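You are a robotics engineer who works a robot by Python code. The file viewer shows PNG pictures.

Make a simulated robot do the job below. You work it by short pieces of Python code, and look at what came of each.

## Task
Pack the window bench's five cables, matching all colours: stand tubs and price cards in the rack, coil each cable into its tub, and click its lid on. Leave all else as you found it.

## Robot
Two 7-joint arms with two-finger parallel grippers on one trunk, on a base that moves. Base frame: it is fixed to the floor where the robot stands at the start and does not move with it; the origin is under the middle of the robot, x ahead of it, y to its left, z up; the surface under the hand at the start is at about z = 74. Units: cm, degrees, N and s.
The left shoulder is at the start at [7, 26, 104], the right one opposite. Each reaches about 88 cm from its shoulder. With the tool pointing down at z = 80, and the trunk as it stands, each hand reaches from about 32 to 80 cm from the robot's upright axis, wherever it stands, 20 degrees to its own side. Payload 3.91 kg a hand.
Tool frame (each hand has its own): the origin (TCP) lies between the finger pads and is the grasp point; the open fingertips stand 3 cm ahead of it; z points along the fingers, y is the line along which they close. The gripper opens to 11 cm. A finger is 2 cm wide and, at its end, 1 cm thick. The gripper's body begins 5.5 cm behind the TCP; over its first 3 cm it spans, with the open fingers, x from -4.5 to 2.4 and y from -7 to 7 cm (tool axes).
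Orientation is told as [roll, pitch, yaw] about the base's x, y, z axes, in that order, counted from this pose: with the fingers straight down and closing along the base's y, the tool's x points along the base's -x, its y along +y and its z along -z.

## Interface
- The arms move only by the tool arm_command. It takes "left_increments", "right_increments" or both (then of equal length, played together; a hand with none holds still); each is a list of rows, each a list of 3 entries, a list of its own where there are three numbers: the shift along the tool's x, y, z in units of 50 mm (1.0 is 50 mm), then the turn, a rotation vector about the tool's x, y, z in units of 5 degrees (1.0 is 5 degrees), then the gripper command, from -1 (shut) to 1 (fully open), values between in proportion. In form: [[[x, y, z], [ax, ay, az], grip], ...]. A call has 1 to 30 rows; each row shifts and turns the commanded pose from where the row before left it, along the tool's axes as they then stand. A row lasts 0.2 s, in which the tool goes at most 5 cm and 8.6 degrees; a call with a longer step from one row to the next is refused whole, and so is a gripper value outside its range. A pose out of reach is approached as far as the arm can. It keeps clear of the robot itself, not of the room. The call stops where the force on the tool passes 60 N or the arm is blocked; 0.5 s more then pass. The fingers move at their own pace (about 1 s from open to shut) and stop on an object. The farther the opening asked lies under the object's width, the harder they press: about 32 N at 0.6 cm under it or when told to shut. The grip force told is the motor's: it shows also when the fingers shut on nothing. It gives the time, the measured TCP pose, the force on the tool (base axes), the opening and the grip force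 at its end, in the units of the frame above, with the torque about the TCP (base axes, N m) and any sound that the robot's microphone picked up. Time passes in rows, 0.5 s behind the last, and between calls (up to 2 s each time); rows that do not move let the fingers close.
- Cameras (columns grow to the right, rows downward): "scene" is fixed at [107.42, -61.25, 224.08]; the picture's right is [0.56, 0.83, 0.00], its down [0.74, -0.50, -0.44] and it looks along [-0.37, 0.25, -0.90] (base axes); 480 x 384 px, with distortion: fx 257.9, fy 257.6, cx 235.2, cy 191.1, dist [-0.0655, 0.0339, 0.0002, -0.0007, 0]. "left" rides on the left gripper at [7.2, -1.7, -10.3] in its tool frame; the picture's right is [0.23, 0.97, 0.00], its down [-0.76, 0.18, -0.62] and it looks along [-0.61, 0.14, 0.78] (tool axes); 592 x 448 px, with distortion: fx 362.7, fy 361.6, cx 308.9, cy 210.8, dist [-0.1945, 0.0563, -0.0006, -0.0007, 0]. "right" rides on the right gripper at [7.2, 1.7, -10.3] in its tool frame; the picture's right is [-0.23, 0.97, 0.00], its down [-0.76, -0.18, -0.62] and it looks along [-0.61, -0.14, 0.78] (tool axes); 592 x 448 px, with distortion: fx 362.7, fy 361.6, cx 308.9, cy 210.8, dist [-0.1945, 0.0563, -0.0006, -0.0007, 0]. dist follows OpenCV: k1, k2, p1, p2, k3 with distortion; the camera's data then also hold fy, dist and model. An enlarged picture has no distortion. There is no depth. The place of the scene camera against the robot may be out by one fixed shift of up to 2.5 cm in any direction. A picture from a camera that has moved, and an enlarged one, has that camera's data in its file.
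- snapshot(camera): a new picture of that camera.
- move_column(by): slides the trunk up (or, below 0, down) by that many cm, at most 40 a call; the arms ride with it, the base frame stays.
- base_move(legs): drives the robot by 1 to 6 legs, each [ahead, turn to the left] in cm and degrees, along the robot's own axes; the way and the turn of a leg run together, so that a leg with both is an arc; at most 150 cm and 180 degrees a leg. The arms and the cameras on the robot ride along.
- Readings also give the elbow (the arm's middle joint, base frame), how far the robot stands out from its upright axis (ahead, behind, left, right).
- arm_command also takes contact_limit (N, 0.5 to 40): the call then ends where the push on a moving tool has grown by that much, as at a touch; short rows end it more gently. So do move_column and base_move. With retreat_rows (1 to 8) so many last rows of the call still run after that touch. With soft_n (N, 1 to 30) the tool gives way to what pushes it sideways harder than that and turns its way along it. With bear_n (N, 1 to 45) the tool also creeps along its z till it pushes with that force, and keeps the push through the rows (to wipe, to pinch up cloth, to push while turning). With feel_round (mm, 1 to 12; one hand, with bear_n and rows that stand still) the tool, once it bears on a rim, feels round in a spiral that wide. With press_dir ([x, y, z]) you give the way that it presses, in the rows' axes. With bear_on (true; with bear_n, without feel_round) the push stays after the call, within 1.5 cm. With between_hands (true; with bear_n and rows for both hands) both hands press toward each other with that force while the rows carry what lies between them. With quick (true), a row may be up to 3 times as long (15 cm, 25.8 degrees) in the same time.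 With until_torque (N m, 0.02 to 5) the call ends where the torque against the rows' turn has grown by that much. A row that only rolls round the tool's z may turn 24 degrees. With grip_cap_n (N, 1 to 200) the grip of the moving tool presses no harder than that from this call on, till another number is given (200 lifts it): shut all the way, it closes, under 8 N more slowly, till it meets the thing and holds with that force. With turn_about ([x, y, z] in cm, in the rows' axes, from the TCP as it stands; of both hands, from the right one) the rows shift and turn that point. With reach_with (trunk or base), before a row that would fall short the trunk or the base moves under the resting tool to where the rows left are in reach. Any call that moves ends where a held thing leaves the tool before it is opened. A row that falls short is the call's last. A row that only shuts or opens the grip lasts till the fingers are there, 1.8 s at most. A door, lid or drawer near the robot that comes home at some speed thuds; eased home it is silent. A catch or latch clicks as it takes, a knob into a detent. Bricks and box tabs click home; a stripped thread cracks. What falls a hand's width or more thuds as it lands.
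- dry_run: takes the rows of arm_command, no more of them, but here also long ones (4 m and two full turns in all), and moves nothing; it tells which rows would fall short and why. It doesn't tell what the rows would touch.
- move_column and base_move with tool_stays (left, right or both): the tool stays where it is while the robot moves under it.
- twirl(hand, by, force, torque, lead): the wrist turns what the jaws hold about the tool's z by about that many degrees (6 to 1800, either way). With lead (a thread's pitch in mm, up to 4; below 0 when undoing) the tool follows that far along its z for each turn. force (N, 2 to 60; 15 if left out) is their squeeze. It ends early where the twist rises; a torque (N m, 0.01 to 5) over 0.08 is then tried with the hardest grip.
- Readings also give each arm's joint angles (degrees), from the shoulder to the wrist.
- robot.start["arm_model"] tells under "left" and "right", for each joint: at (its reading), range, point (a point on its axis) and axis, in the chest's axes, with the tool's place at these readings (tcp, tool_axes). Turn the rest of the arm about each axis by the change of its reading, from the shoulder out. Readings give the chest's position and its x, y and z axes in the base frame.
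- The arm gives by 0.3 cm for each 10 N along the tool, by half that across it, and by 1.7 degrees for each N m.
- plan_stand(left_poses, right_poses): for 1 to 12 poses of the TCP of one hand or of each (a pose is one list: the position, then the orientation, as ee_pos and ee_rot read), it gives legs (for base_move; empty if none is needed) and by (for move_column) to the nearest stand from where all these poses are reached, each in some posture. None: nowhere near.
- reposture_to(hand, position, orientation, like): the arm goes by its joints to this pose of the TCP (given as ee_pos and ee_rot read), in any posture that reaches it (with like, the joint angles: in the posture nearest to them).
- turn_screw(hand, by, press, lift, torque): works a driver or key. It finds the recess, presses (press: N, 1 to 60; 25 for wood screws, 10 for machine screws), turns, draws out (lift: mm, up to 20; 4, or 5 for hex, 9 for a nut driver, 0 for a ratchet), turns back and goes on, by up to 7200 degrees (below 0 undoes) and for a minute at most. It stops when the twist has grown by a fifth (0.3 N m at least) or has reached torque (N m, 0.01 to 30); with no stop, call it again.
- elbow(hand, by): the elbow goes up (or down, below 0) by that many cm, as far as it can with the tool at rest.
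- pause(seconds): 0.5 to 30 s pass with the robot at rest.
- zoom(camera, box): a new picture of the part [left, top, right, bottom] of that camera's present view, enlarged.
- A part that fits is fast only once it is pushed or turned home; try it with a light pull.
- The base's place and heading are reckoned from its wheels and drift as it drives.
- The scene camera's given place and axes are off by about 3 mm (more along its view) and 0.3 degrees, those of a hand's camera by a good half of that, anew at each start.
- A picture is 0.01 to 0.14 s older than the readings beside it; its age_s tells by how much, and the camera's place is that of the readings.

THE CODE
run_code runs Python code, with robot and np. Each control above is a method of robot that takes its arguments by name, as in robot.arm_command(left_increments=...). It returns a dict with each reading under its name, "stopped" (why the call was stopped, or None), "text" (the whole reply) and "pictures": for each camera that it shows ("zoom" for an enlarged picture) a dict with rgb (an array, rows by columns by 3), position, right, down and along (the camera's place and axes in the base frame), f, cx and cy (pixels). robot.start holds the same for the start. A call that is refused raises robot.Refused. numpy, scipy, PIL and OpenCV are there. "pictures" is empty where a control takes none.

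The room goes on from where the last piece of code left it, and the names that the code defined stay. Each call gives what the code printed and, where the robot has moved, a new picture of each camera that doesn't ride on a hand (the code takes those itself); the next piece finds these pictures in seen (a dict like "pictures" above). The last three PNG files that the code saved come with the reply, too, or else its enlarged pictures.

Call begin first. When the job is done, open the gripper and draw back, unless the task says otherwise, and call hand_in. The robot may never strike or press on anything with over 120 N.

Request:
begin()

```text
The code runs in /workdir/runs/start0.
t: 0.0
left_ee_pos: [45.76, -0.9, 98.91]
left_ee_rot: [0.0, 0.0, 0.0]
left_ft_force: [1.1, -0.2, 0.1]
left_torque: [0.01, -0.01, 0.0]
left_gripper_width: 11.01
left_finger_force: 0.1
left_joint angles: [131.5, -1.2, -106.4, 94.8, -68.6, 39.9, -172.5]
left_elbow: [36.09, 22.31, 128.37]
right_ee_pos: [39.35, -49.8, 103.83]
right_ee_rot: [-0.1, 0.0, 0.0]
right_ft_force: [0.2, -0.8, -0.1]
right_torque: [0.01, 0.0, 0.0]
right_gripper_width: 11.02
right_finger_force: 0.0
right_joint angles: [-8.6, 136.3, 12.8, 107.2, -73.6, 43.2, 122.8]
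right_elbow: [14.09, -51.81, 131.17]
trunk travel left (down, up): [-55.0, 39.0]
robot x, y, heading: [-0.0, -0.34, -0.0]
stands out: [50.5, 28.4, 32.3, 59.8]
chest position: [0.01, -0.01, 103.95]
chest axes: [[1.0, 0.0, -0.0001], [0.0, 1.0, 0.0002], [0.0001, -0.0002, 1.0]]
at 0 s; pictures: scene
```

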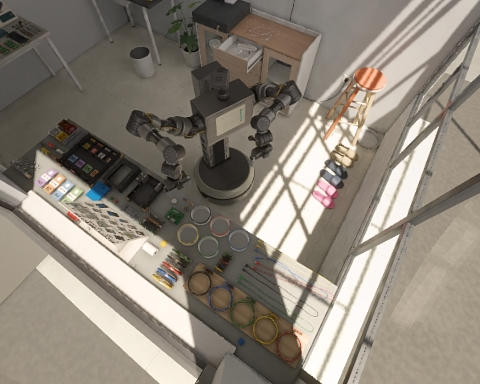

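```python
from PIL import Image
import cv2, json
def save(p,name):
    Image.fromarray(p['rgb']).save(name)
print(robot.start.keys())
r=robot.zoom(camera='scene',box=[150,190,350,380])
print(r['text']); p=r['pictures']['zoom']; print({k:v for k,v in p.items() if k!='rgb'},p['rgb'].shape)
save(p,'a.png')
r=robot.snapshot(camera='left'); p=r['pictures']['left']; save(p,'b.png');print({k:v for k,v in p.items() if k!='rgb'})
r=robot.snapshot(camera='right'); p=r['pictures']['right']; save(p,'c.png')
print(robot.start['arm_model'])
```

```text
dict_keys(['stopped', 'text', 't', 'left_ee_pos', 'left_ee_rot', 'left_ft_force', 'left_torque', 'left_gripper_width', 'left_finger_force', 'left_joint angles', 'left_elbow', 'right_ee_pos', 'right_ee_rot', 'right_ft_force', 'right_torque', 'right_gripper_width', 'right_finger_force', 'right_joint angles', 'right_elbow', 'trunk travel left (down, up)', 'robot x, y, heading', 'stands out', 'chest position', 'chest axes', 'pictures', 'arm_model'])
1.96 times; it has an f, cx and cy of its own
{'position': array([107.42, -61.25, 224.08]), 'right': array([0.562 , 0.8272, 0.    ]), 'down': array([ 0.7414, -0.5037, -0.4433]), 'along': array([-0.3667,  0.2491, -0.8964]), 'f': 504.6, 'cx': 209.5, 'cy': 2.1, 'age_s': 0.116} (384, 480, 3)
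{'position': array([ 38.56,  -2.54, 109.21]), 'right': array([-0.2276,  0.9737, -0.0012]), 'down': array([0.7616, 0.1788, 0.6229]), 'along': array([ 0.6068,  0.1408, -0.7822]), 'f': 362.7, 'cx': 308.9, 'cy': 210.8, 'fy': 361.6, 'dist': array([-0.1945,  0.0563, -0.0006, -0.0007,  0.    ]), 'model': 'radial', 'age_s': 0.045}
{'left': {'at': [131.49, -1.18, -106.42, 94.79, -68.64, 39.88, -172.46], 'range': [[-66.0, 170.0], [-23.0, 147.0], [-147.0, 147.0], [2.0, 144.0], [-84.0, 84.0], [-115.0, 115.0], [-172.0, 172.0]], 'point': [[6.99, 18.8, 0.0], [6.99, 26.04, 0.0], [15.49, 25.81, 7.52], [35.86, 22.29, 24.37], [40.75, -0.16, 19.88], [45.68, -0.81, 13.93], [45.68, -0.82, 8.43]], 'axis': [[0.0, -1.0, 0.0002], [-0.6626, 0.0002, 0.749], [-0.7488, 0.0205, -0.6625], [0.6399, 0.2825, -0.7146], [-0.7606, 0.1005, -0.6414], [0.1312, 0.9913, -0.0002], [-0.0003, 0.0003, 1.0]], 'slides': [False, False, False, False, False, False, False], 'tcp': [45.69, -0.82, -5.07], 'tool_axes': [[-1.0, 0.0, -0.0003], [0.0, 1.0, -0.0003], [0.0003, -0.0003, -1.0]]}, 'right': {'at': [-8.62, 136.34, 12.79, 107.15, -73.57, 43.2, 122.84], 'range': [[-66.0, 170.0], [-23.0, 147.0], [-147.0, 147.0], [2.0, 144.0], [-84.0, 84.0], [-115.0, 115.0], [-172.0, 172.0]], 'point': [[6.99, -18.76, 0.01], [6.99, -25.99, 0.01], [8.22, -33.83, 8.14], [14.15, -51.62, 27.1], [36.52, -45.24, 24.44], [39.39, -49.7, 18.79], [39.39, -49.71, 13.29]], 'axis': [[0.0, -1.0, 0.0002], [-0.9887, 0.0, 0.1498], [0.1084, -0.6903, 0.7154], [-0.118, 0.7056, 0.6987], [0.3947, -0.6123, 0.685], [0.8406, 0.5416, -0.0002], [0.0002, -0.0007, -1.0]], 'slides': [False, False, False, False, False, False, False], 'tcp': [39.4, -49.72, -0.21], 'tool_axes': [[-1.0, 0.0008, -0.0002], [0.0008, 1.0, -0.0007], [0.0002, -0.0007, -1.0]]}}
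at 0 s; pictures: a.png, b.png, c.png
```

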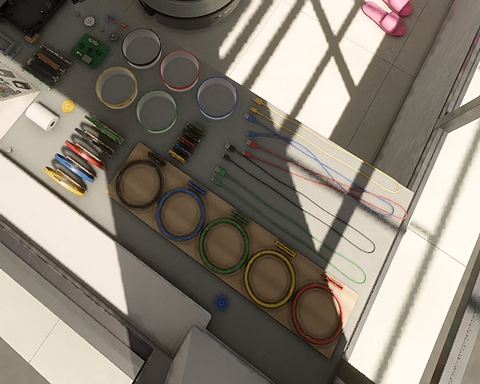

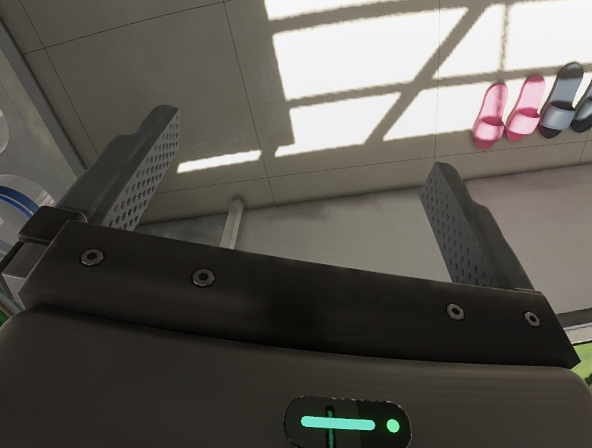

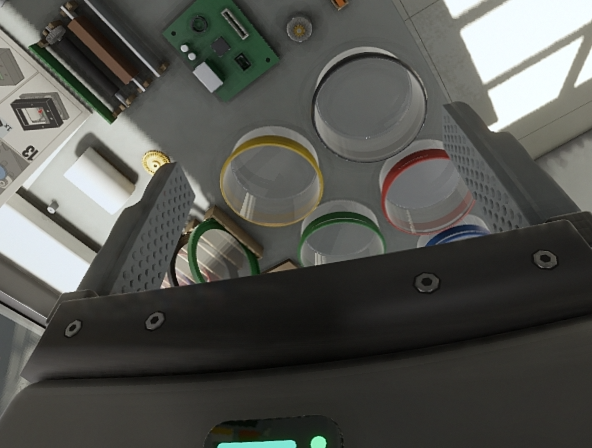

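```python
def zoom(cam,box,name,scale=2):
    r=robot.zoom(camera=cam,box=box); p=r['pictures']['zoom']
    im=Image.fromarray(p['rgb']); im=im.resize((int(im.width*scale),int(im.height*scale)),Image.LANCZOS); im.save(name)
    return p
z1=zoom('scene',[150,195,260,300],'a.png')
z2=zoom('scene',[225,230,340,345],'b.png')
z3=zoom('scene',[180,250,315,370],'c.png')
for z in (z1,z2,z3): print(z['f'],z['cx'],z['cy'])
```

```text
926.9 350.3 -14.2
831.0 83.0 -125.9
792.5 200.5 -182.0
at 0 s; pictures: a.png, b.png, c.png
```

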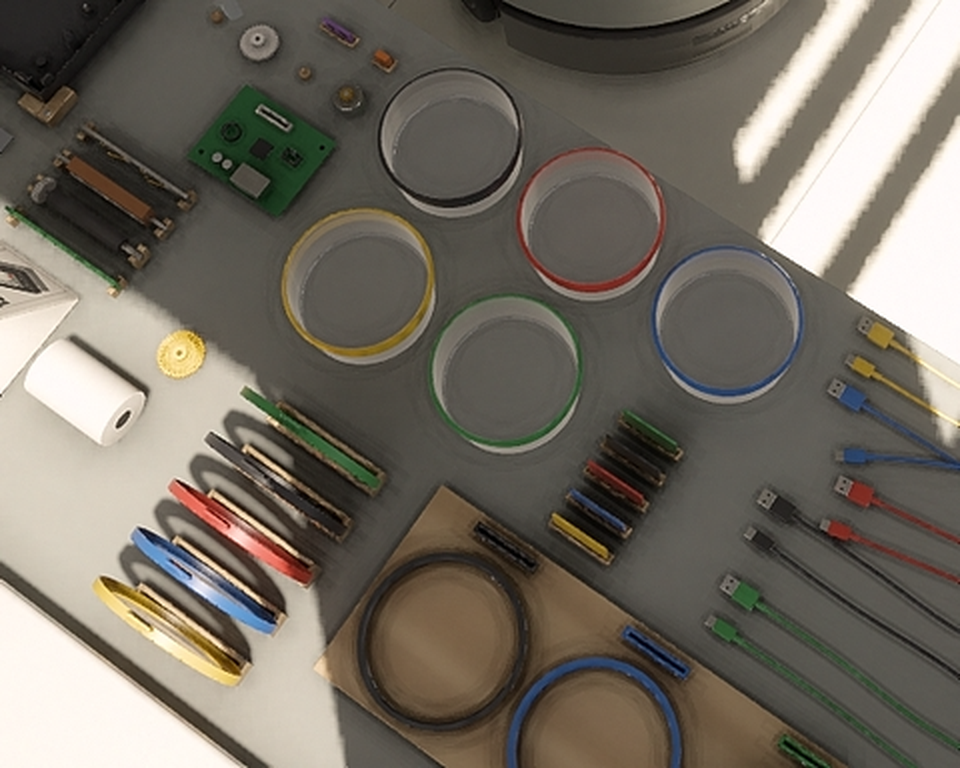

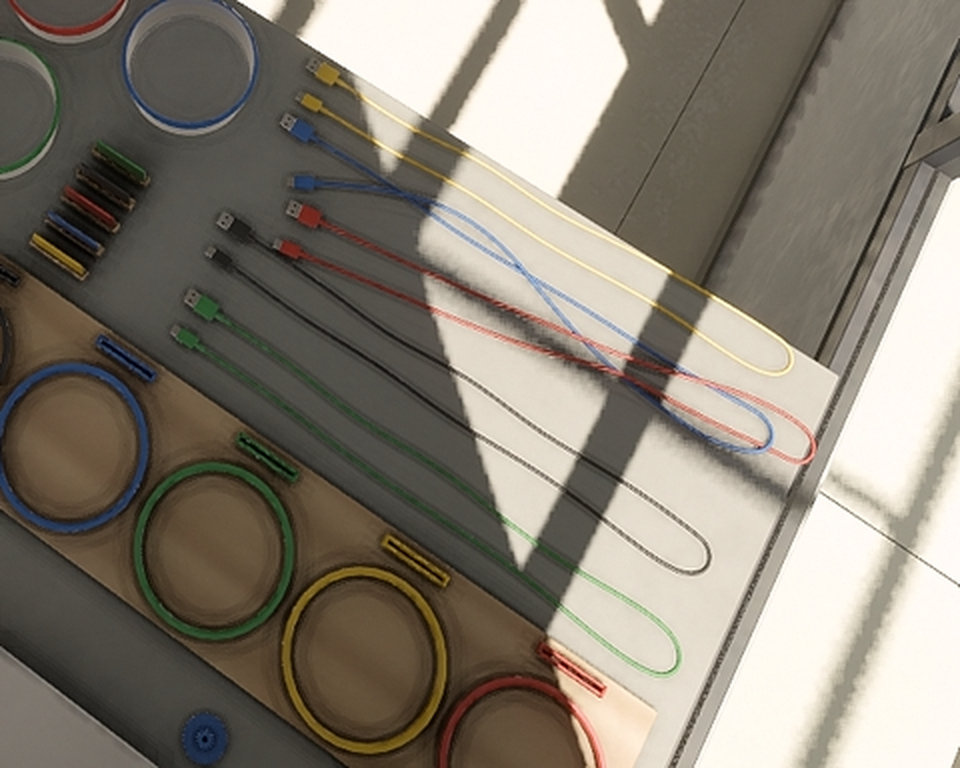

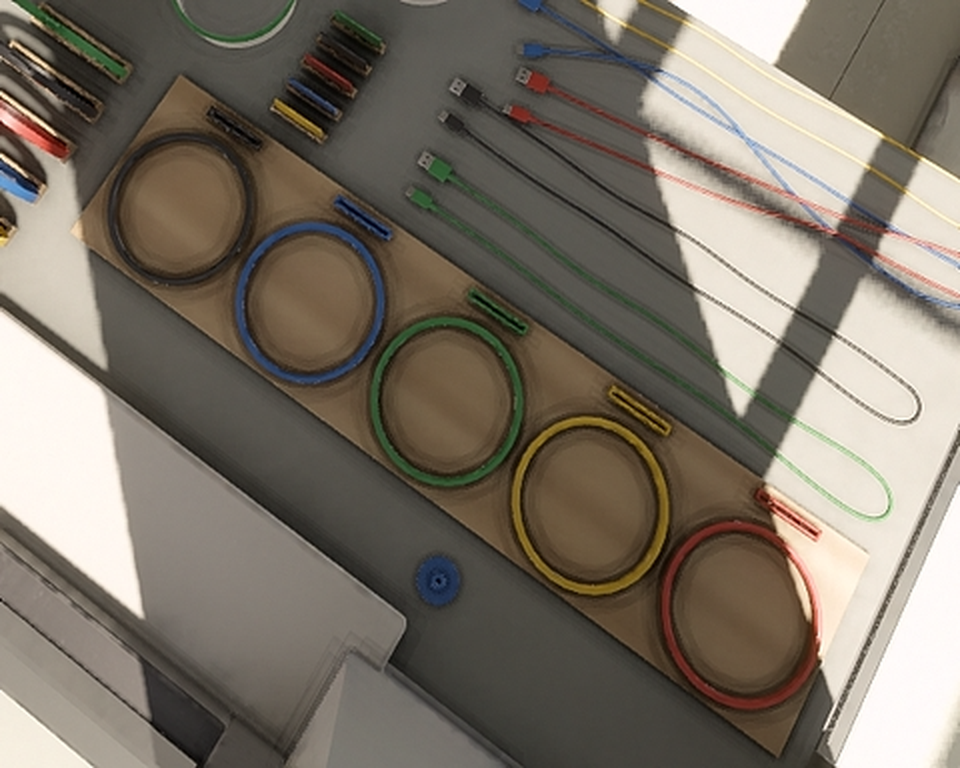

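```python
from scipy.spatial.transform import Rotation as Rot
def proj(p,P):
    P=np.atleast_2d(np.asarray(P,float))-p['position']
    x=P@p['right'];y=P@p['down'];z=P@p['along']
    x=x/z;y=y/z
    if 'dist' in p and p['dist'] is not None:
        k1,k2,p1,p2,k3=p['dist']; r2=x*x+y*y
        f=1+k1*r2+k2*r2*r2+k3*r2**3
        x,y=x*f+2*p1*x*y+p2*(r2+2*x*x), y*f+p1*(r2+2*y*y)+2*p2*x*y
        bad=(r2>2.0)|(z<=0); x=np.where(bad,-99,x)
    return np.stack([p['f']*x+p['cx'],p.get('fy',p['f'])*y+p['cy']],1)
def ray(p,uv):
    uv=np.atleast_2d(np.asarray(uv,float))
    K=np.array([[p['f'],0,p['cx']],[0,p.get('fy',p['f']),p['cy']],[0,0,1]])
    d=np.asarray(p['dist']) if 'dist' in p and p['dist'] is not None else np.zeros(5)
    n=cv2.undistortPointsIter(uv.reshape(-1,1,2),K,d,None,None,(cv2.TERM_CRITERIA_COUNT|cv2.TERM_CRITERIA_EPS,50,1e-9)).reshape(-1,2)
    D=n[:,:1]*p['right']+n[:,1:]*p['down']+p['along']
    return D/np.linalg.norm(D,axis=1,keepdims=True)
def onz(p,uv,z):
    D=ray(p,uv); t=(z-p['position'][2])/D[:,2]
    return p['position']+D*t[:,None]
def tri(obs):
    A=np.zeros((3,3));b=np.zeros(3)
    for p,uv in obs:
        d=ray(p,uv)[0];M=np.eye(3)-np.outer(d,d);A+=M;b+=M@p['position']
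    X=np.linalg.solve(A,b)
    return X,[float(np.linalg.norm(proj(p,X)[0]-np.array(uv))) for p,uv in obs]
def ortho(p,xr,yr,z,s=10,name=None,grid=5):
    # picture: up = +x, left = +y
    xs=np.arange(xr[1],xr[0],-1/s); ys=np.arange(yr[1],yr[0],-1/s)
    Y,X=np.meshgrid(ys,xs)
    uv=proj(p,np.stack([X.ravel(),Y.ravel(),np.full(X.size,z)],1)).astype(np.float32).reshape(X.shape+(2,))
    im=cv2.remap(np.ascontiguousarray(p['rgb']),uv[...,0],uv[...,1],cv2.INTER_CUBIC)
    raw=im.copy()
    if grid:
        ov=im.copy()
        for x in np.arange(np.ceil(xr[0]/grid)*grid,xr[1],grid):
            v=int(round((xr[1]-x)*s)); cv2.line(ov,(0,v),(im.shape[1],v),(0,255,255),1)
        for y in np.arange(np.ceil(yr[0]/grid)*grid,yr[1],grid):
            u=int(round((yr[1]-y)*s)); cv2.line(ov,(u,0),(u,im.shape[0]),(0,255,255),1)
        im=cv2.addWeighted(im,0.8,ov,0.2,0)
        for x in np.arange(np.ceil(xr[0]/grid)*grid,xr[1],grid):
            v=int(round((xr[1]-x)*s)); cv2.putText(im,'%g'%x,(0,v),0,0.4,(255,0,255),1)
        for y in np.arange(np.ceil(yr[0]/grid)*grid,yr[1],grid):
            u=int(round((yr[1]-y)*s)); cv2.putText(im,'%g'%y,(u-8,12),0,0.4,(255,0,255),1)
    if name: Image.fromarray(im).save(name)
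    return raw
zz=robot.zoom(camera='scene',box=[130,180,345,380])['pictures']['zoom']
ortho(zz,(20,100),(-80,40),74,s=10,name='a.png')
sc=robot.snapshot(camera='scene')['pictures']['scene']
ortho(sc,(-60,120),(-180,100),74,s=4,name='b.png',grid=20)
zoom('scene',[0,100,200,270],'c.png')
```

```text
at 0 s; pictures: a.png, b.png, c.png
```

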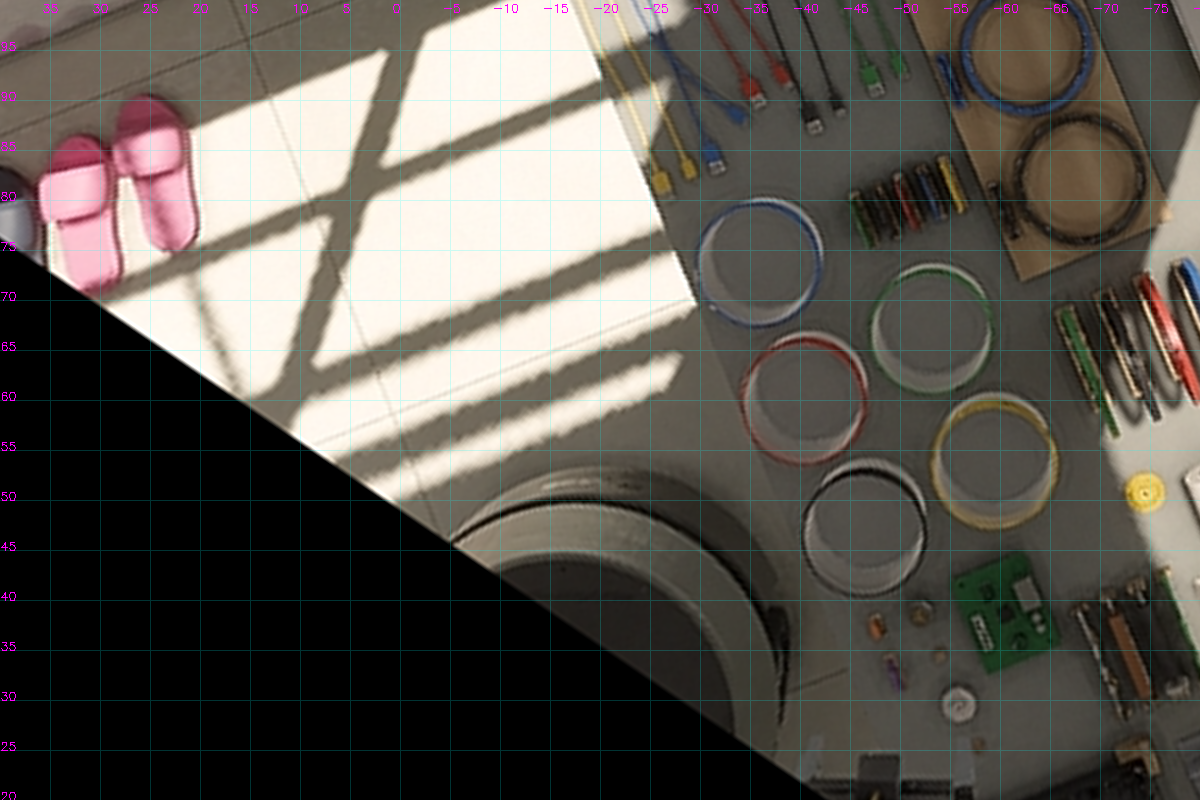

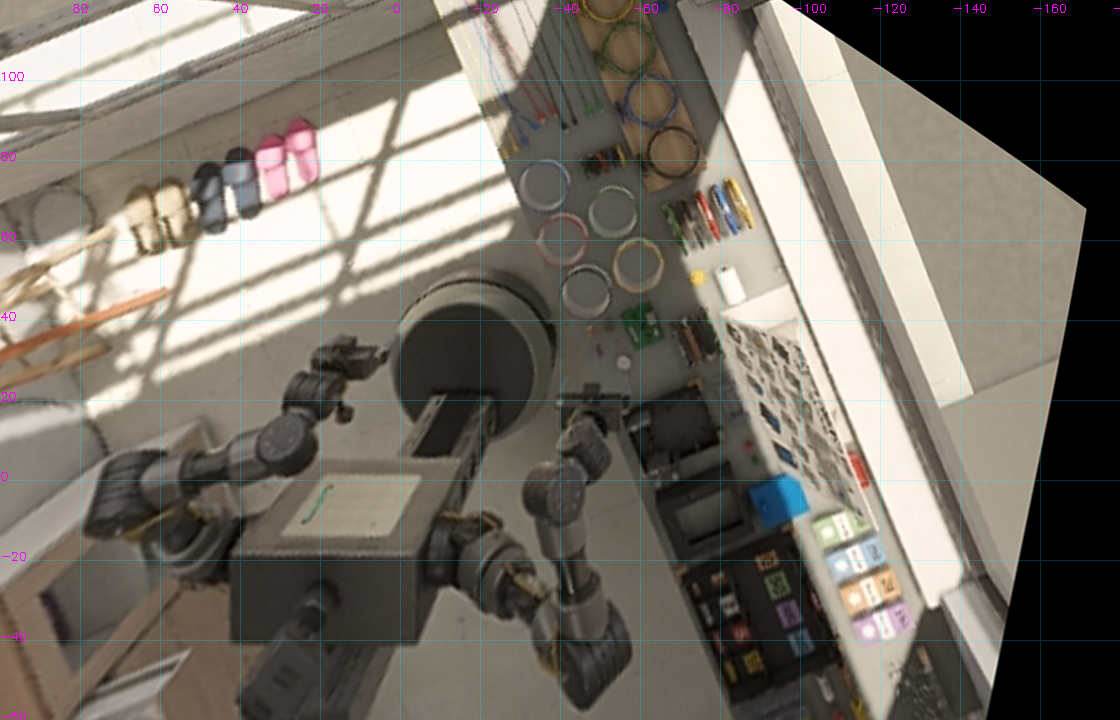

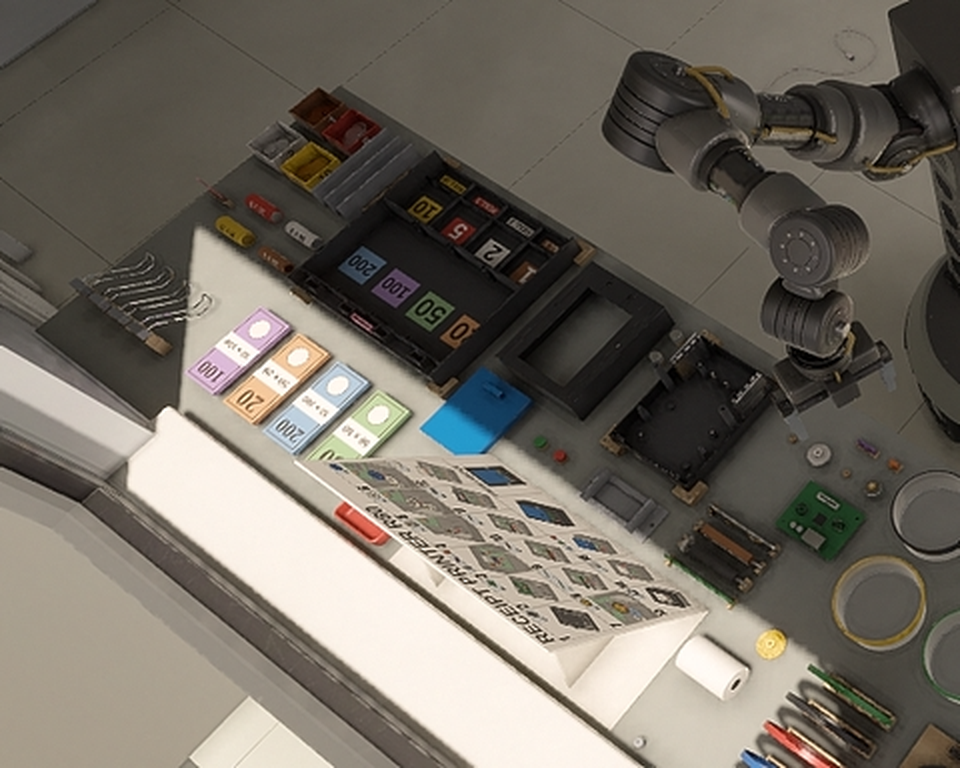

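```python
TH=np.radians(-68.3)
def setB(th):
    global TH,RB
    TH=th; RB=np.array([[np.cos(th),-np.sin(th),0],[np.sin(th),np.cos(th),0],[0,0,1]])
setB(TH)
def toB(p):
    q=dict(p)
    for k in ('position','right','down','along'): q[k]=RB.T@np.asarray(p[k])
    return q
zz=robot.zoom(camera='scene',box=[130,180,345,380])['pictures']['zoom']
ortho(toB(zz),(35,125),(0,150),74,s=9,name='a.png')
ortho(toB(sc),(-120,130),(-100,220),0,s=3.5,name='b.png',grid=20)
zoom('scene',[240,0,480,260],'c.png')
```

```text
at 0 s; pictures: a.png, b.png, c.png
```

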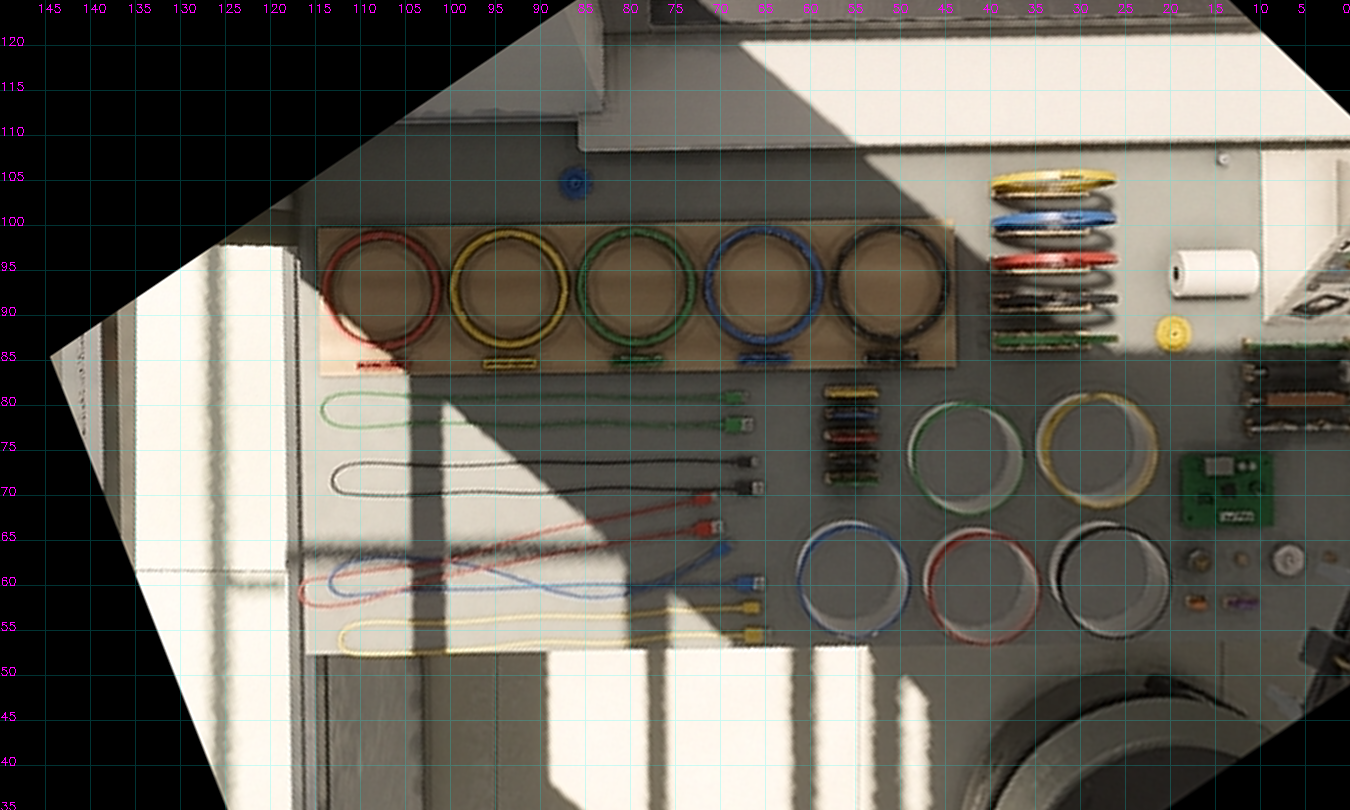

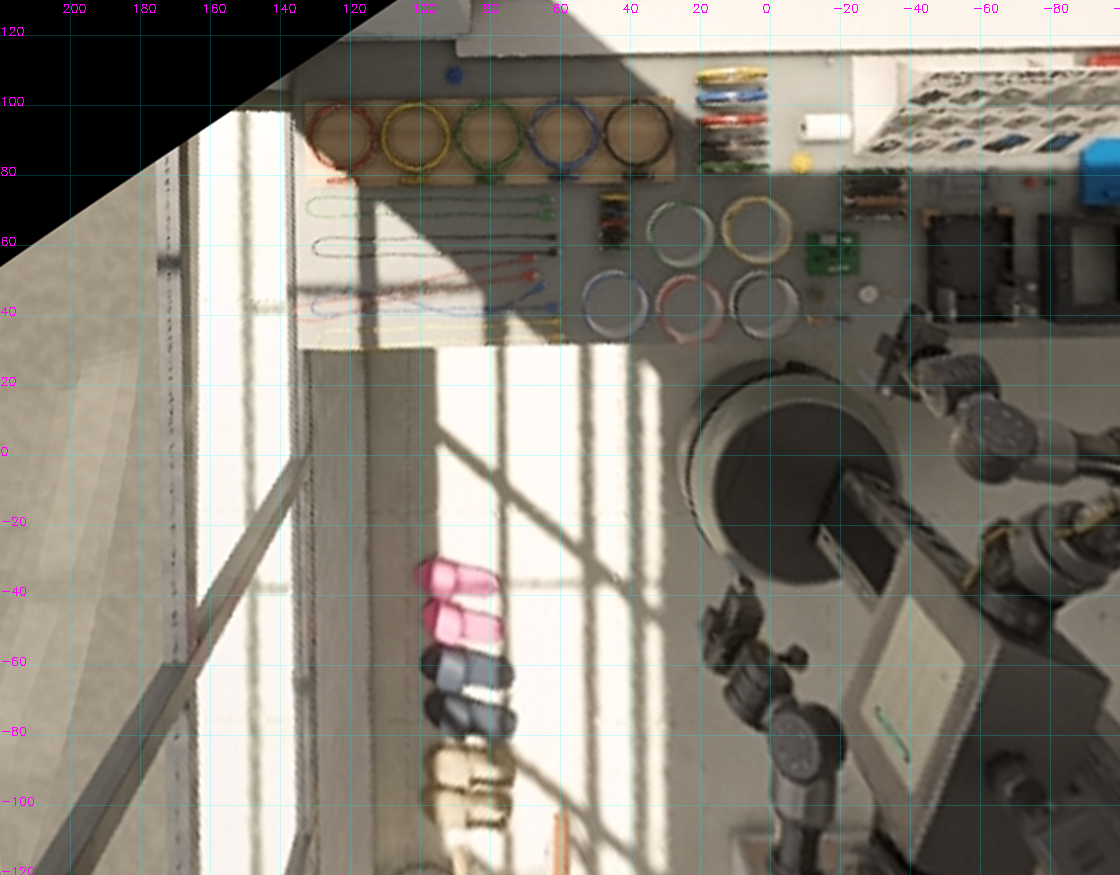

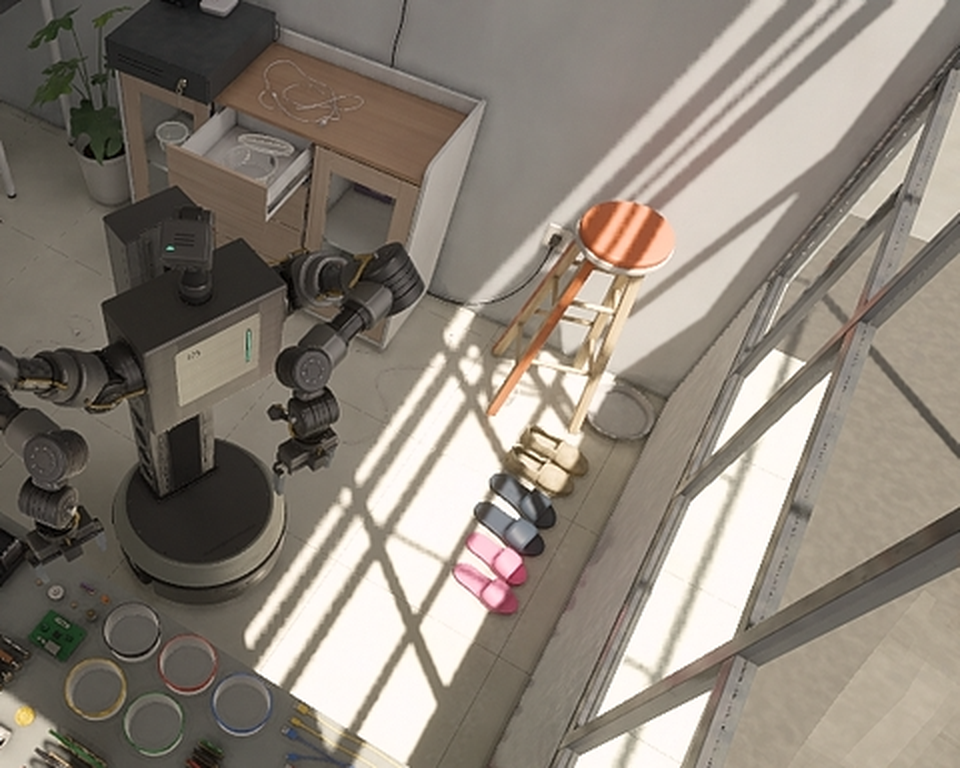

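```python
import time
R0=np.diag([-1.,1.,-1.])
S=dict(robot.start)
GR={'left':1.0,'right':1.0}
def upd(r):
    for k,v in r.items():
        if k not in('pictures',): S[k]=v
    return r
def Rbase(rot): return Rot.from_euler('xyz',rot,degrees=True).as_matrix()@R0
def pose(h):
    return RB.T@np.array(S[h+'_ee_pos']), RB.T@Rbase(S[h+'_ee_rot'])
def rob():
    x,y,hd=S['robot x, y, heading']; p=RB.T@np.array([x,y,0]); return np.round([p[0],p[1],hd-np.degrees(TH)],2)
def RR(yaw=0,pitch=0,roll=0):
    # bench axes; roll about X, pitch about Y, then yaw about Z
    return Rot.from_euler('xyz',[roll,pitch,yaw],degrees=True).as_matrix()@R0
def eul(R): return Rot.from_matrix(R@R0).as_euler('xyz',degrees=True)
def st(h=None):
    for hh in ([h] if h else ['left','right']):
        p,R=pose(hh)
        print(hh,'p',np.round(p,2),'rpy',np.round(eul(R),1),'F',np.round(RB.T@np.array(S[hh+'_ft_force']),1),'w',S[hh+'_gripper_width'],'gf',S[hh+'_finger_force'],'q',S[hh+'_joint angles'],'elb',np.round(RB.T@np.array(S[hh+'_elbow'])))
    if not h: print('robot',rob(),'chest z',S['chest position'][2],'t',S['t'])
def snap(cam,name=None,scale=1):
    p=toB(robot.snapshot(camera=cam)['pictures'][cam])
    if name:
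        im=Image.fromarray(p['rgb'])
        if scale!=1: im=im.resize((int(im.width*scale),int(im.height*scale)),Image.LANCZOS)
        im.save(name)
    return p
st()
r=upd(robot.base_move(legs=[[52,0],[0,-68.3]]))
print(r['text']); st()
snap('left','a.png');snap('right','b.png');
```

```text
left p [17.76 42.18 98.91] rpy [ 0.   0.  68.3] F [0.6 0.9 0.1] w 11.01 gf 0.1 q [131.5, -1.2, -106.4, 94.8, -68.6, 39.9, -172.5] elb [ -7.  42. 128.]
right p [ 60.82  18.15 103.83] rpy [-0.1 -0.  68.3] F [ 0.8 -0.1 -0.1] w 11.02 gf 0.0 q [-8.6, 136.3, 12.8, 107.2, -73.6, 43.2, 122.8] elb [ 53.  -6. 131.]
robot [ 0.32 -0.13 68.3 ] chest z 103.95 t 0.0
t: 6.2
left_ee_pos: [66.32, -43.27, 98.89]
left_ee_rot: [0.0, 0.0, -71.0]
left_ft_force: [-0.1, -1.2, -0.1]
left_torque: [-0.03, 0.0, 0.01]
left_gripper_width: 11.01
left_finger_force: 0.0
left_joint angles: [131.5, -1.1, -106.4, 94.9, -68.7, 39.8, -172.4]
left_elbow: [84.88, -26.49, 128.43]
right_ee_pos: [18.12, -53.38, 103.78]
right_ee_rot: [0.0, 0.0, -71.0]
right_ft_force: [-0.2, -0.9, -0.5]
right_torque: [0.0, 0.03, -0.01]
right_gripper_width: 11.02
right_finger_force: 0.1
right_joint angles: [-8.6, 136.3, 12.8, 107.2, -73.6, 43.2, 122.9]
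right_elbow: [7.89, -29.96, 131.18]
trunk travel left (down, up): [-55.0, 39.0]
robot x, y, heading: [52.15, -0.28, -70.8]
stands out: [50.4, 28.4, 32.3, 59.7]
chest position: [52.24, 0.06, 104.01]
chest axes: [[0.3258, -0.9454, -0.0003], [0.9454, 0.3258, -0.0003], [0.0004, -0.0002, 1.0]]
left p [64.73 45.62 98.89] rpy [ 0.   0.  -2.7] F [ 1.1 -0.5 -0.1] w 11.01 gf 0.0 q [131.5, -1.1, -106.4, 94.9, -68.7, 39.8, -172.4] elb [ 56.  69. 128.]
right p [ 56.3   -2.9  103.78] rpy [ 0.   0.  -2.7] F [ 0.8 -0.5 -0.5] w 11.02 gf 0.1 q [-8.6, 136.3, 12.8, 107.2, -73.6, 43.2, 122.9] elb [ 31.  -4. 131.]
robot [19.54 48.35 -2.5 ] chest z 104.01 t 6.2
at 6 s; pictures: scene, a.png, b.png
```

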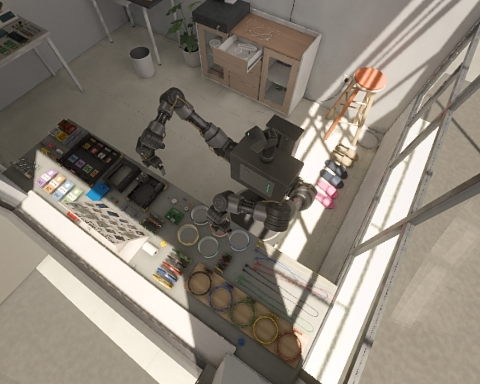

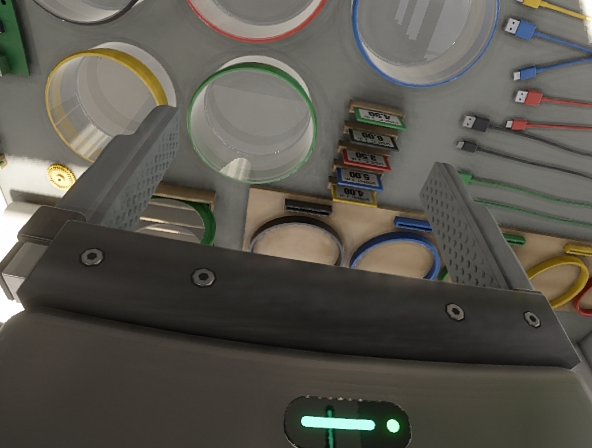

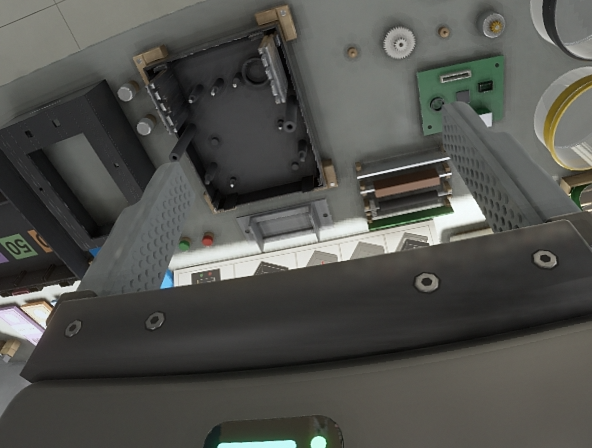

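```python
AM=robot.start['arm_model']
def FKc(h,q,full=False):
    m=AM[h]; R=np.eye(3); t=np.zeros(3); pts=[];axs=[]
    for i in range(7):
        a=np.array(m['axis'][i]);a=a/np.linalg.norm(a); p=np.array(m['point'][i])
        pts.append(R@p+t);axs.append(R@a)
        Ri=Rot.from_rotvec(a*np.radians(q[i]-m['at'][i])).as_matrix()
        t=R@(p-Ri@p)+t; R=R@Ri
    P=R@np.array(m['tcp'])+t; Rt=R@np.array(m['tool_axes']).T
    return (P,Rt,np.array(pts),np.array(axs)) if full else (P,Rt)
def chest():
    return RB.T@np.array(S['chest position']), RB.T@np.array(S['chest axes']).T
def FK(h,q,ch=None):
    c,C=ch or chest(); P,R,pts,axs=FKc(h,q,True); return c+C@P,C@R,c+pts@C.T
for h in('left','right'):
    P,R,pts=FK(h,S[h+'_joint angles']); print(P,eul(R),pose(h)[0]); print(np.round(pts,1))
def mkrows(p0,Ra,targets,step=3.0,astep=6.0):
    # targets: list of (p,R,grip[,n])
    rows=[];p=np.array(p0,float);R=Ra.copy()
    for t in targets:
        p1,R1,g=np.array(t[0],float),t[1],t[2]
        rv=Rot.from_matrix(R.T@R1).as_rotvec()
        n=max(1,int(np.ceil(max(np.linalg.norm(p1-p)/step,np.degrees(np.linalg.norm(rv))/astep)-1e-6)))
        if len(t)>3: n=max(n,t[3])
        dp=(p1-p)/n; dR=Rot.from_rotvec(rv/n).as_matrix()
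        for i in range(n):
            rows.append([[float(v) for v in R.T@dp/5],[float(v) for v in np.degrees(rv/n)/5],float(g)])
            R=R@dR
        p=p1
    return rows
def w2g(w): return float(np.clip(w/11*2-1,-1,1))
def send(h,rows,**kw):
    r=None
    for i in range(0,len(rows),30):
        r=upd(robot.arm_command(**{h+'_increments':rows[i:i+30]},**kw))
        GR[h]=rows[i:i+30][-1][2]
        extra=[l for l in r['text'].split('\n') if not any(l.startswith(k) for k in('t:','left_','right_','trunk travel','robot x','stands out','chest '))]
        if extra: print('  >>',' | '.join(extra))
        if r['stopped']: print('  STOPPED',r['stopped']); break
    return r
def go(h,p=None,R=None,g=None,step=3.0,astep=6.0,n=1,**kw):
    p0,Ra=pose(h)
    p=p0 if p is None else np.array(p,float); R=Ra if R is None else R; g=GR[h] if g is None else g
    return send(h,mkrows(p0,Ra,[(p,R,g,n)],step,astep),**kw)
def dry(h,p,R):
    p0,Ra=pose(h)
    rows=mkrows(p0,Ra,[(p,R,GR[h])],5,8)
    if len(rows)>30: rows=mkrows(p0,Ra,[(p,R,GR[h],30)],500,800)
    r=robot.dry_run(**{h+'_increments':rows}); return r['text']
print(dry('left',[65,60,100],RR(0)))
print(dry('left',[65,60,100],RR(90)))
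print(dry('left',[65,60,100],RR(-90)))
print(dry('right',[70,30,100],RR(0)))
zoom('left',[300,60,460,240],'a.png');zoom('left',[30,20,330,260],'b.png');
```

```text
[64.86545504 45.66667201 98.93114883] [ 0.00272916 -0.06332899 -2.61873201] [64.72517131 45.62112996 98.89      ]
[[ 27.1  67.  104. ]
 [ 27.5  74.2 104. ]
 [ 35.9  73.6 111.5]
 [ 56.1  69.2 128.4]
 [ 59.9  46.5 123.9]
 [ 64.8  45.7 117.9]
 [ 64.8  45.7 112.4]]
[ 56.25927846  -2.94084645 103.78575747] [-0.03485124  0.03297424 -2.77549423] [ 56.29690791  -2.90119971 103.78      ]
[[ 25.4  29.5 104. ]
 [ 25.   22.3 104. ]
 [ 25.9  14.4 112.2]
 [ 31.   -3.7 131.1]
 [ 53.6   1.7 128.4]
 [ 56.3  -2.9 122.8]
 [ 56.3  -2.9 117.3]]
every row is in reach
every row is in reach
left hand would fall short: row 3, 4, 5, 6, 7, 8, 9, 10, 11 (row 3: joint 3, 7 at its end (1 is at the shoulder); short by 0.6 cm and 3.0 degrees; another posture of the arm reaches the last pose; with reach_with the robot looks for a place from which the rows are in reach)
right hand would fall short: row 6, 7, 8 (row 6: joint 2, 5 at its end (1 is at the shoulder); short by 1.3 cm and 0.0 degrees; another posture of the arm reaches the last pose; with reach_with the robot looks for a place from which the rows are in reach)
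at 6 s; pictures: scene, a.png, b.png
```

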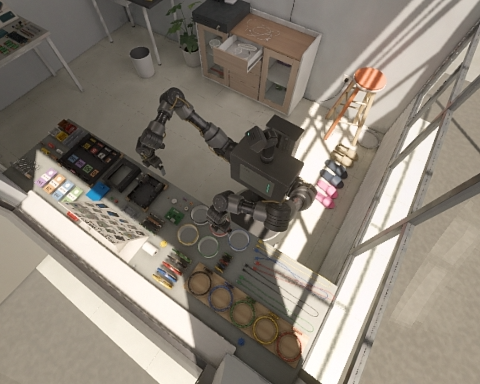

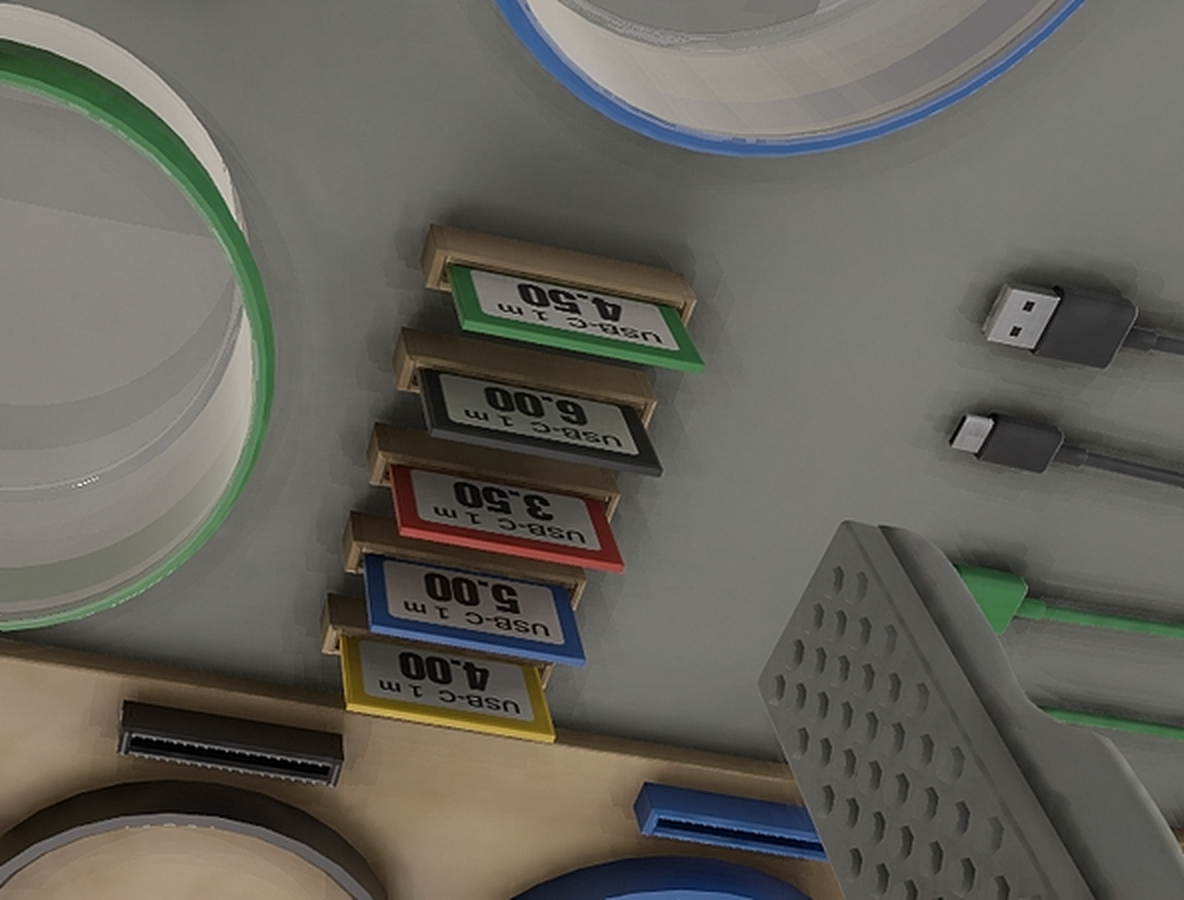

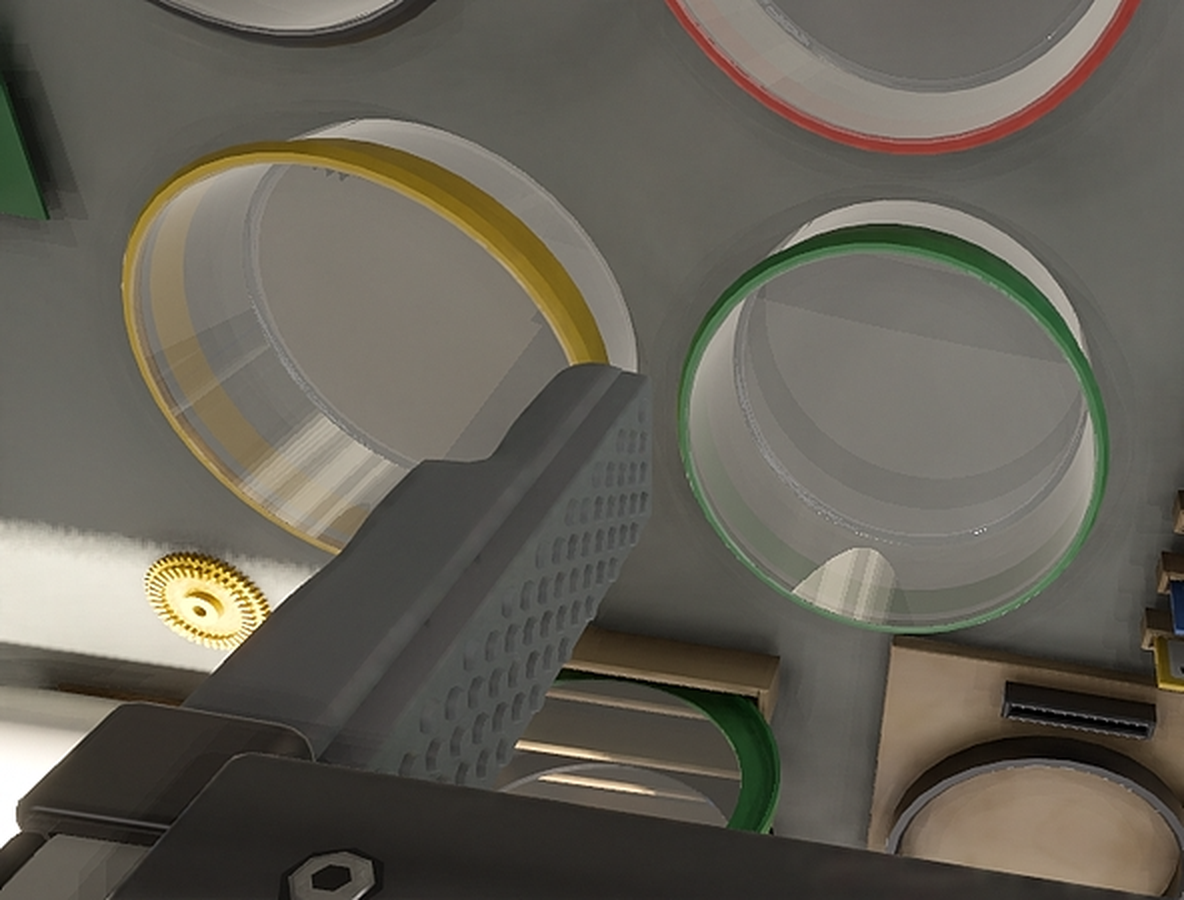

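```python
LIM=np.array(AM['left']['range'])
def _rod(a,t):
    K=np.array([[0,-a[2],a[1]],[a[2],0,-a[0]],[-a[1],a[0],0]]);return np.eye(3)+np.sin(t)*K+(1-np.cos(t))*K@K
_AM={h:(np.array([np.array(a)/np.linalg.norm(a) for a in AM[h]['axis']]),np.array(AM[h]['point']),np.array(AM[h]['at']),np.array(AM[h]['tcp']),Rot.from_matrix(np.array(AM[h]['tool_axes']).T).as_matrix()) for h in AM}
def FKc(h,q,full=False):
    A,Pt,at,tcp,T=_AM[h]; R=np.eye(3); t=np.zeros(3); pts=[];axs=[]
    for i in range(7):
        a=A[i];p=Pt[i]
        pts.append(R@p+t);axs.append(R@a)
        Ri=_rod(a,np.radians(q[i]-at[i]))
        t=R@(p-Ri@p)+t; R=R@Ri
    P=R@tcp+t; Rt=R@T
    return (P,Rt,np.array(pts),np.array(axs)) if full else (P,Rt)
def IK(h,p,R,q0,ch=None,iters=60,center=True):
    c,C=ch or chest(); pc=C.T@(np.array(p,float)-c); Rc=C.T@R; q=np.array(q0,float)
    mid=LIM.mean(1);half=(LIM[:,1]-LIM[:,0])/2
    for it in range(iters):
        P,Rt,pts,axs=FKc(h,q,True)
        e=np.r_[(pc-P)/30,cv2.Rodrigues(Rc@Rt.T)[0].ravel()]
        J=np.vstack([np.cross(axs,P-pts).T/30,axs.T])
        Ji=J.T@np.linalg.inv(J@J.T+1e-3*np.eye(6))
        dq=Ji@e
        if center and it<iters-8:
            u=(q-mid)/half; dq+=(np.eye(7)-np.linalg.pinv(J)@J)@(-0.4*u**5)
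        m=np.abs(dq).max()
        if m>0.4:dq*=0.4/m
        q=np.clip(q+np.degrees(dq),LIM[:,0],LIM[:,1])
    P,Rt=FKc(h,q)
    err=np.linalg.norm(P-pc)+np.degrees(np.linalg.norm(cv2.Rodrigues(Rc@Rt.T)[0]))/3
    return q,err,np.min(np.minimum(q-LIM[:,0],LIM[:,1]-q))
def IKall(h,p,R,ch=None,n=20,show=True):
    rng=np.random.default_rng(0);sol=[]
    for i in range(n):
        q,e,m=IK(h,p,R,rng.uniform(LIM[:,0],LIM[:,1])*0.8,ch)
        if e<0.2 and not any(np.abs(q-s[0]).max()<25 for s in sol): sol.append((q,m,FK(h,q,ch)[2][3]))
    sol.sort(key=lambda s:-s[1])
    if show:
        for s in sol: print('   ',np.round(s[0]),'marg',round(s[1]),'elbow',np.round(s[2]))
    return sol
for cz in (104,120):
  ch=(np.array([22,55,cz]),np.eye(3))
  for h,p,yaw in [('left',[75,60,80],0),('left',[75,60,80],90),('left',[75,60,80],-90),('left',[90,90,80],0),('left',[90,90,80],90),('left',[90,90,80],-90),('right',[75,45,80],0),('right',[75,45,80],90),('right',[75,45,80],-90)]:
    print(cz,h,p,yaw);IKall(h,p,RR(yaw),ch,n=12)
```

```text
104 left [75, 60, 80] 0
104 left [75, 60, 80] 90
    [ 108.    4. -115.   90.  -66.   18.  -94.] marg 18 elbow [ 65.  81. 114.]
104 left [75, 60, 80] -90
    [ 108.    4. -114.   90.  -67.   17.   86.] marg 17 elbow [ 66.  81. 114.]
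104 left [90, 90, 80] 0
    [  99.   -1.  121.   39.   78.   30. -128.] marg 6 elbow [ 67.  83. 109.]
104 left [90, 90, 80] 90
    [101.  -1. 127.  43.  72.  34. -43.] marg 12 elbow [ 67.  83. 110.]
    [ 104.   18. -137.   48.  -65.   38. -147.] marg 10 elbow [ 65.  90. 111.]
104 left [90, 90, 80] -90
    [ 101.   18. -127.   41.  -75.   32.   24.] marg 9 elbow [ 65.  90. 109.]
104 right [75, 45, 80] 0
    [ 104.   12. -108.   94.  -74.   12.  172.] marg 0 elbow [ 66.  24. 112.]
104 right [75, 45, 80] 90
    [ 108.   11. -115.   95.  -67.   16.   84.] marg 17 elbow [ 65.  25. 114.]
104 right [75, 45, 80] -90
    [ 108.   11. -116.   96.  -66.   16.  -96.] marg 18 elbow [ 65.  25. 115.]
120 left [75, 60, 80] 0
    [  80.    4. -101.   75.  -76.   -7.  161.] marg 8 elbow [ 66.  81. 113.]
120 left [75, 60, 80] 90
    [  86.    3. -113.   78.  -66.    1. -104.] marg 18 elbow [ 67.  80. 116.]
120 left [75, 60, 80] -90
    [  85.    3. -111.   77.  -68.   -0.   75.] marg 16 elbow [ 67.  80. 116.]
120 left [90, 90, 80] 0
    [ 59.   2.   3.  30.  56. -88. -59.] marg 25 elbow [ 63.  82. 103.]
    [ 60.  14.   1.  26. -59. -83.  47.] marg 24 elbow [ 62.  90. 104.]
    [  82.   11. -133.   24.  -61.   35.  115.] marg 14 elbow [ 66.  86. 113.]
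    [  82.    6.  135.   22.   61.   36. -131.] marg 12 elbow [ 66.  87. 113.]
120 left [90, 90, 80] 90
    [ 59.   1.   4.  29.  56. -87.  31.] marg 24 elbow [ 63.  82. 103.]
    [ 83.   5. 136.  25.  60.  36. -43.] marg 11 elbow [ 66.  87. 113.]
    [  85.   13. -139.   33.  -53.   37. -146.] marg 8 elbow [ 66.  88. 114.]
120 left [90, 90, 80] -90
    [ 60.  14.   2.  26. -59. -84. -44.] marg 24 elbow [ 62.  90. 104.]
    [ 49.   6.   7.  49.  -5. -98. -94.] marg 17 elbow [59. 86. 98.]
    [  83.   12. -133.   25.  -60.   35.   26.] marg 14 elbow [ 66.  86. 113.]
120 right [75, 45, 80] 0
    [  81.   11. -102.   81.  -75.   -7.  160.] marg 9 elbow [ 66.  24. 113.]
120 right [75, 45, 80] 90
    [  85.   10. -111.   83.  -67.   -2.   74.] marg 17 elbow [ 67.  25. 116.]
120 right [75, 45, 80] -90
    [  86.   10. -113.   84.  -66.   -1. -106.] marg 18 elbow [ 67.  25. 116.]
at 6 s; pictures: none, as the robot has not moved
```

```python
CAMP={'left':np.array([7.2,-1.7,-10.3]),'right':np.array([7.2,1.7,-10.3])}
def Rt(yaw,lean=0,side=0):
    # yaw about Z; lean>0 tips the fingers toward the camera's side (tool +x); side about tool x
    return RR(yaw)@Rot.from_euler('y',lean,degrees=True).as_matrix()@Rot.from_euler('x',side,degrees=True).as_matrix()
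def lookpose(h,target,dist,R):
    d=np.array([-0.38,0.09 if h=='left' else -0.09,0.92]);d/=np.linalg.norm(d)
    cam=np.array(target,float)-R@d*dist
    return cam-R@CAMP[h]
print(dry('left',[66,55,103],RR(90)))
go('left',[66,55,103],RR(90)); st('left')
R=Rt(180,22);p=lookpose('left',[72,45,76],40,R);print(p,dry('left',p,R))
go('left',p,R);st('left')
v1=snap('left','a.png',2)
```

```text
every row is in reach
  >> left joints allow a turn about the tool's z of: [90.0, -260.0]
left p [ 66.08  54.94 103.06] rpy [ 0.1  0.1 89.9] F [ 0.2  0.3 -0.8] w 11.01 gf 0.1 q [137.6, 10.9, -110.4, 100.8, -70.6, 43.8, -88.3] elb [ 54.  77. 131.]
[ 69.49056547  46.90198163 103.58914089] every row is in reach
  >> left joints allow a turn about the tool's z of: [200.0, -160.0]
left p [ 69.39  47.03 103.58] rpy [  -0.4   22.3 -180. ] F [0.8 0.6 0.5] w 11.01 gf 0.0 q [138.9, -0.3, -107.9, 99.2, -69.4, 23.7, 11.8] elb [ 53.  70. 132.]
at 13 s; pictures: scene, a.png
```

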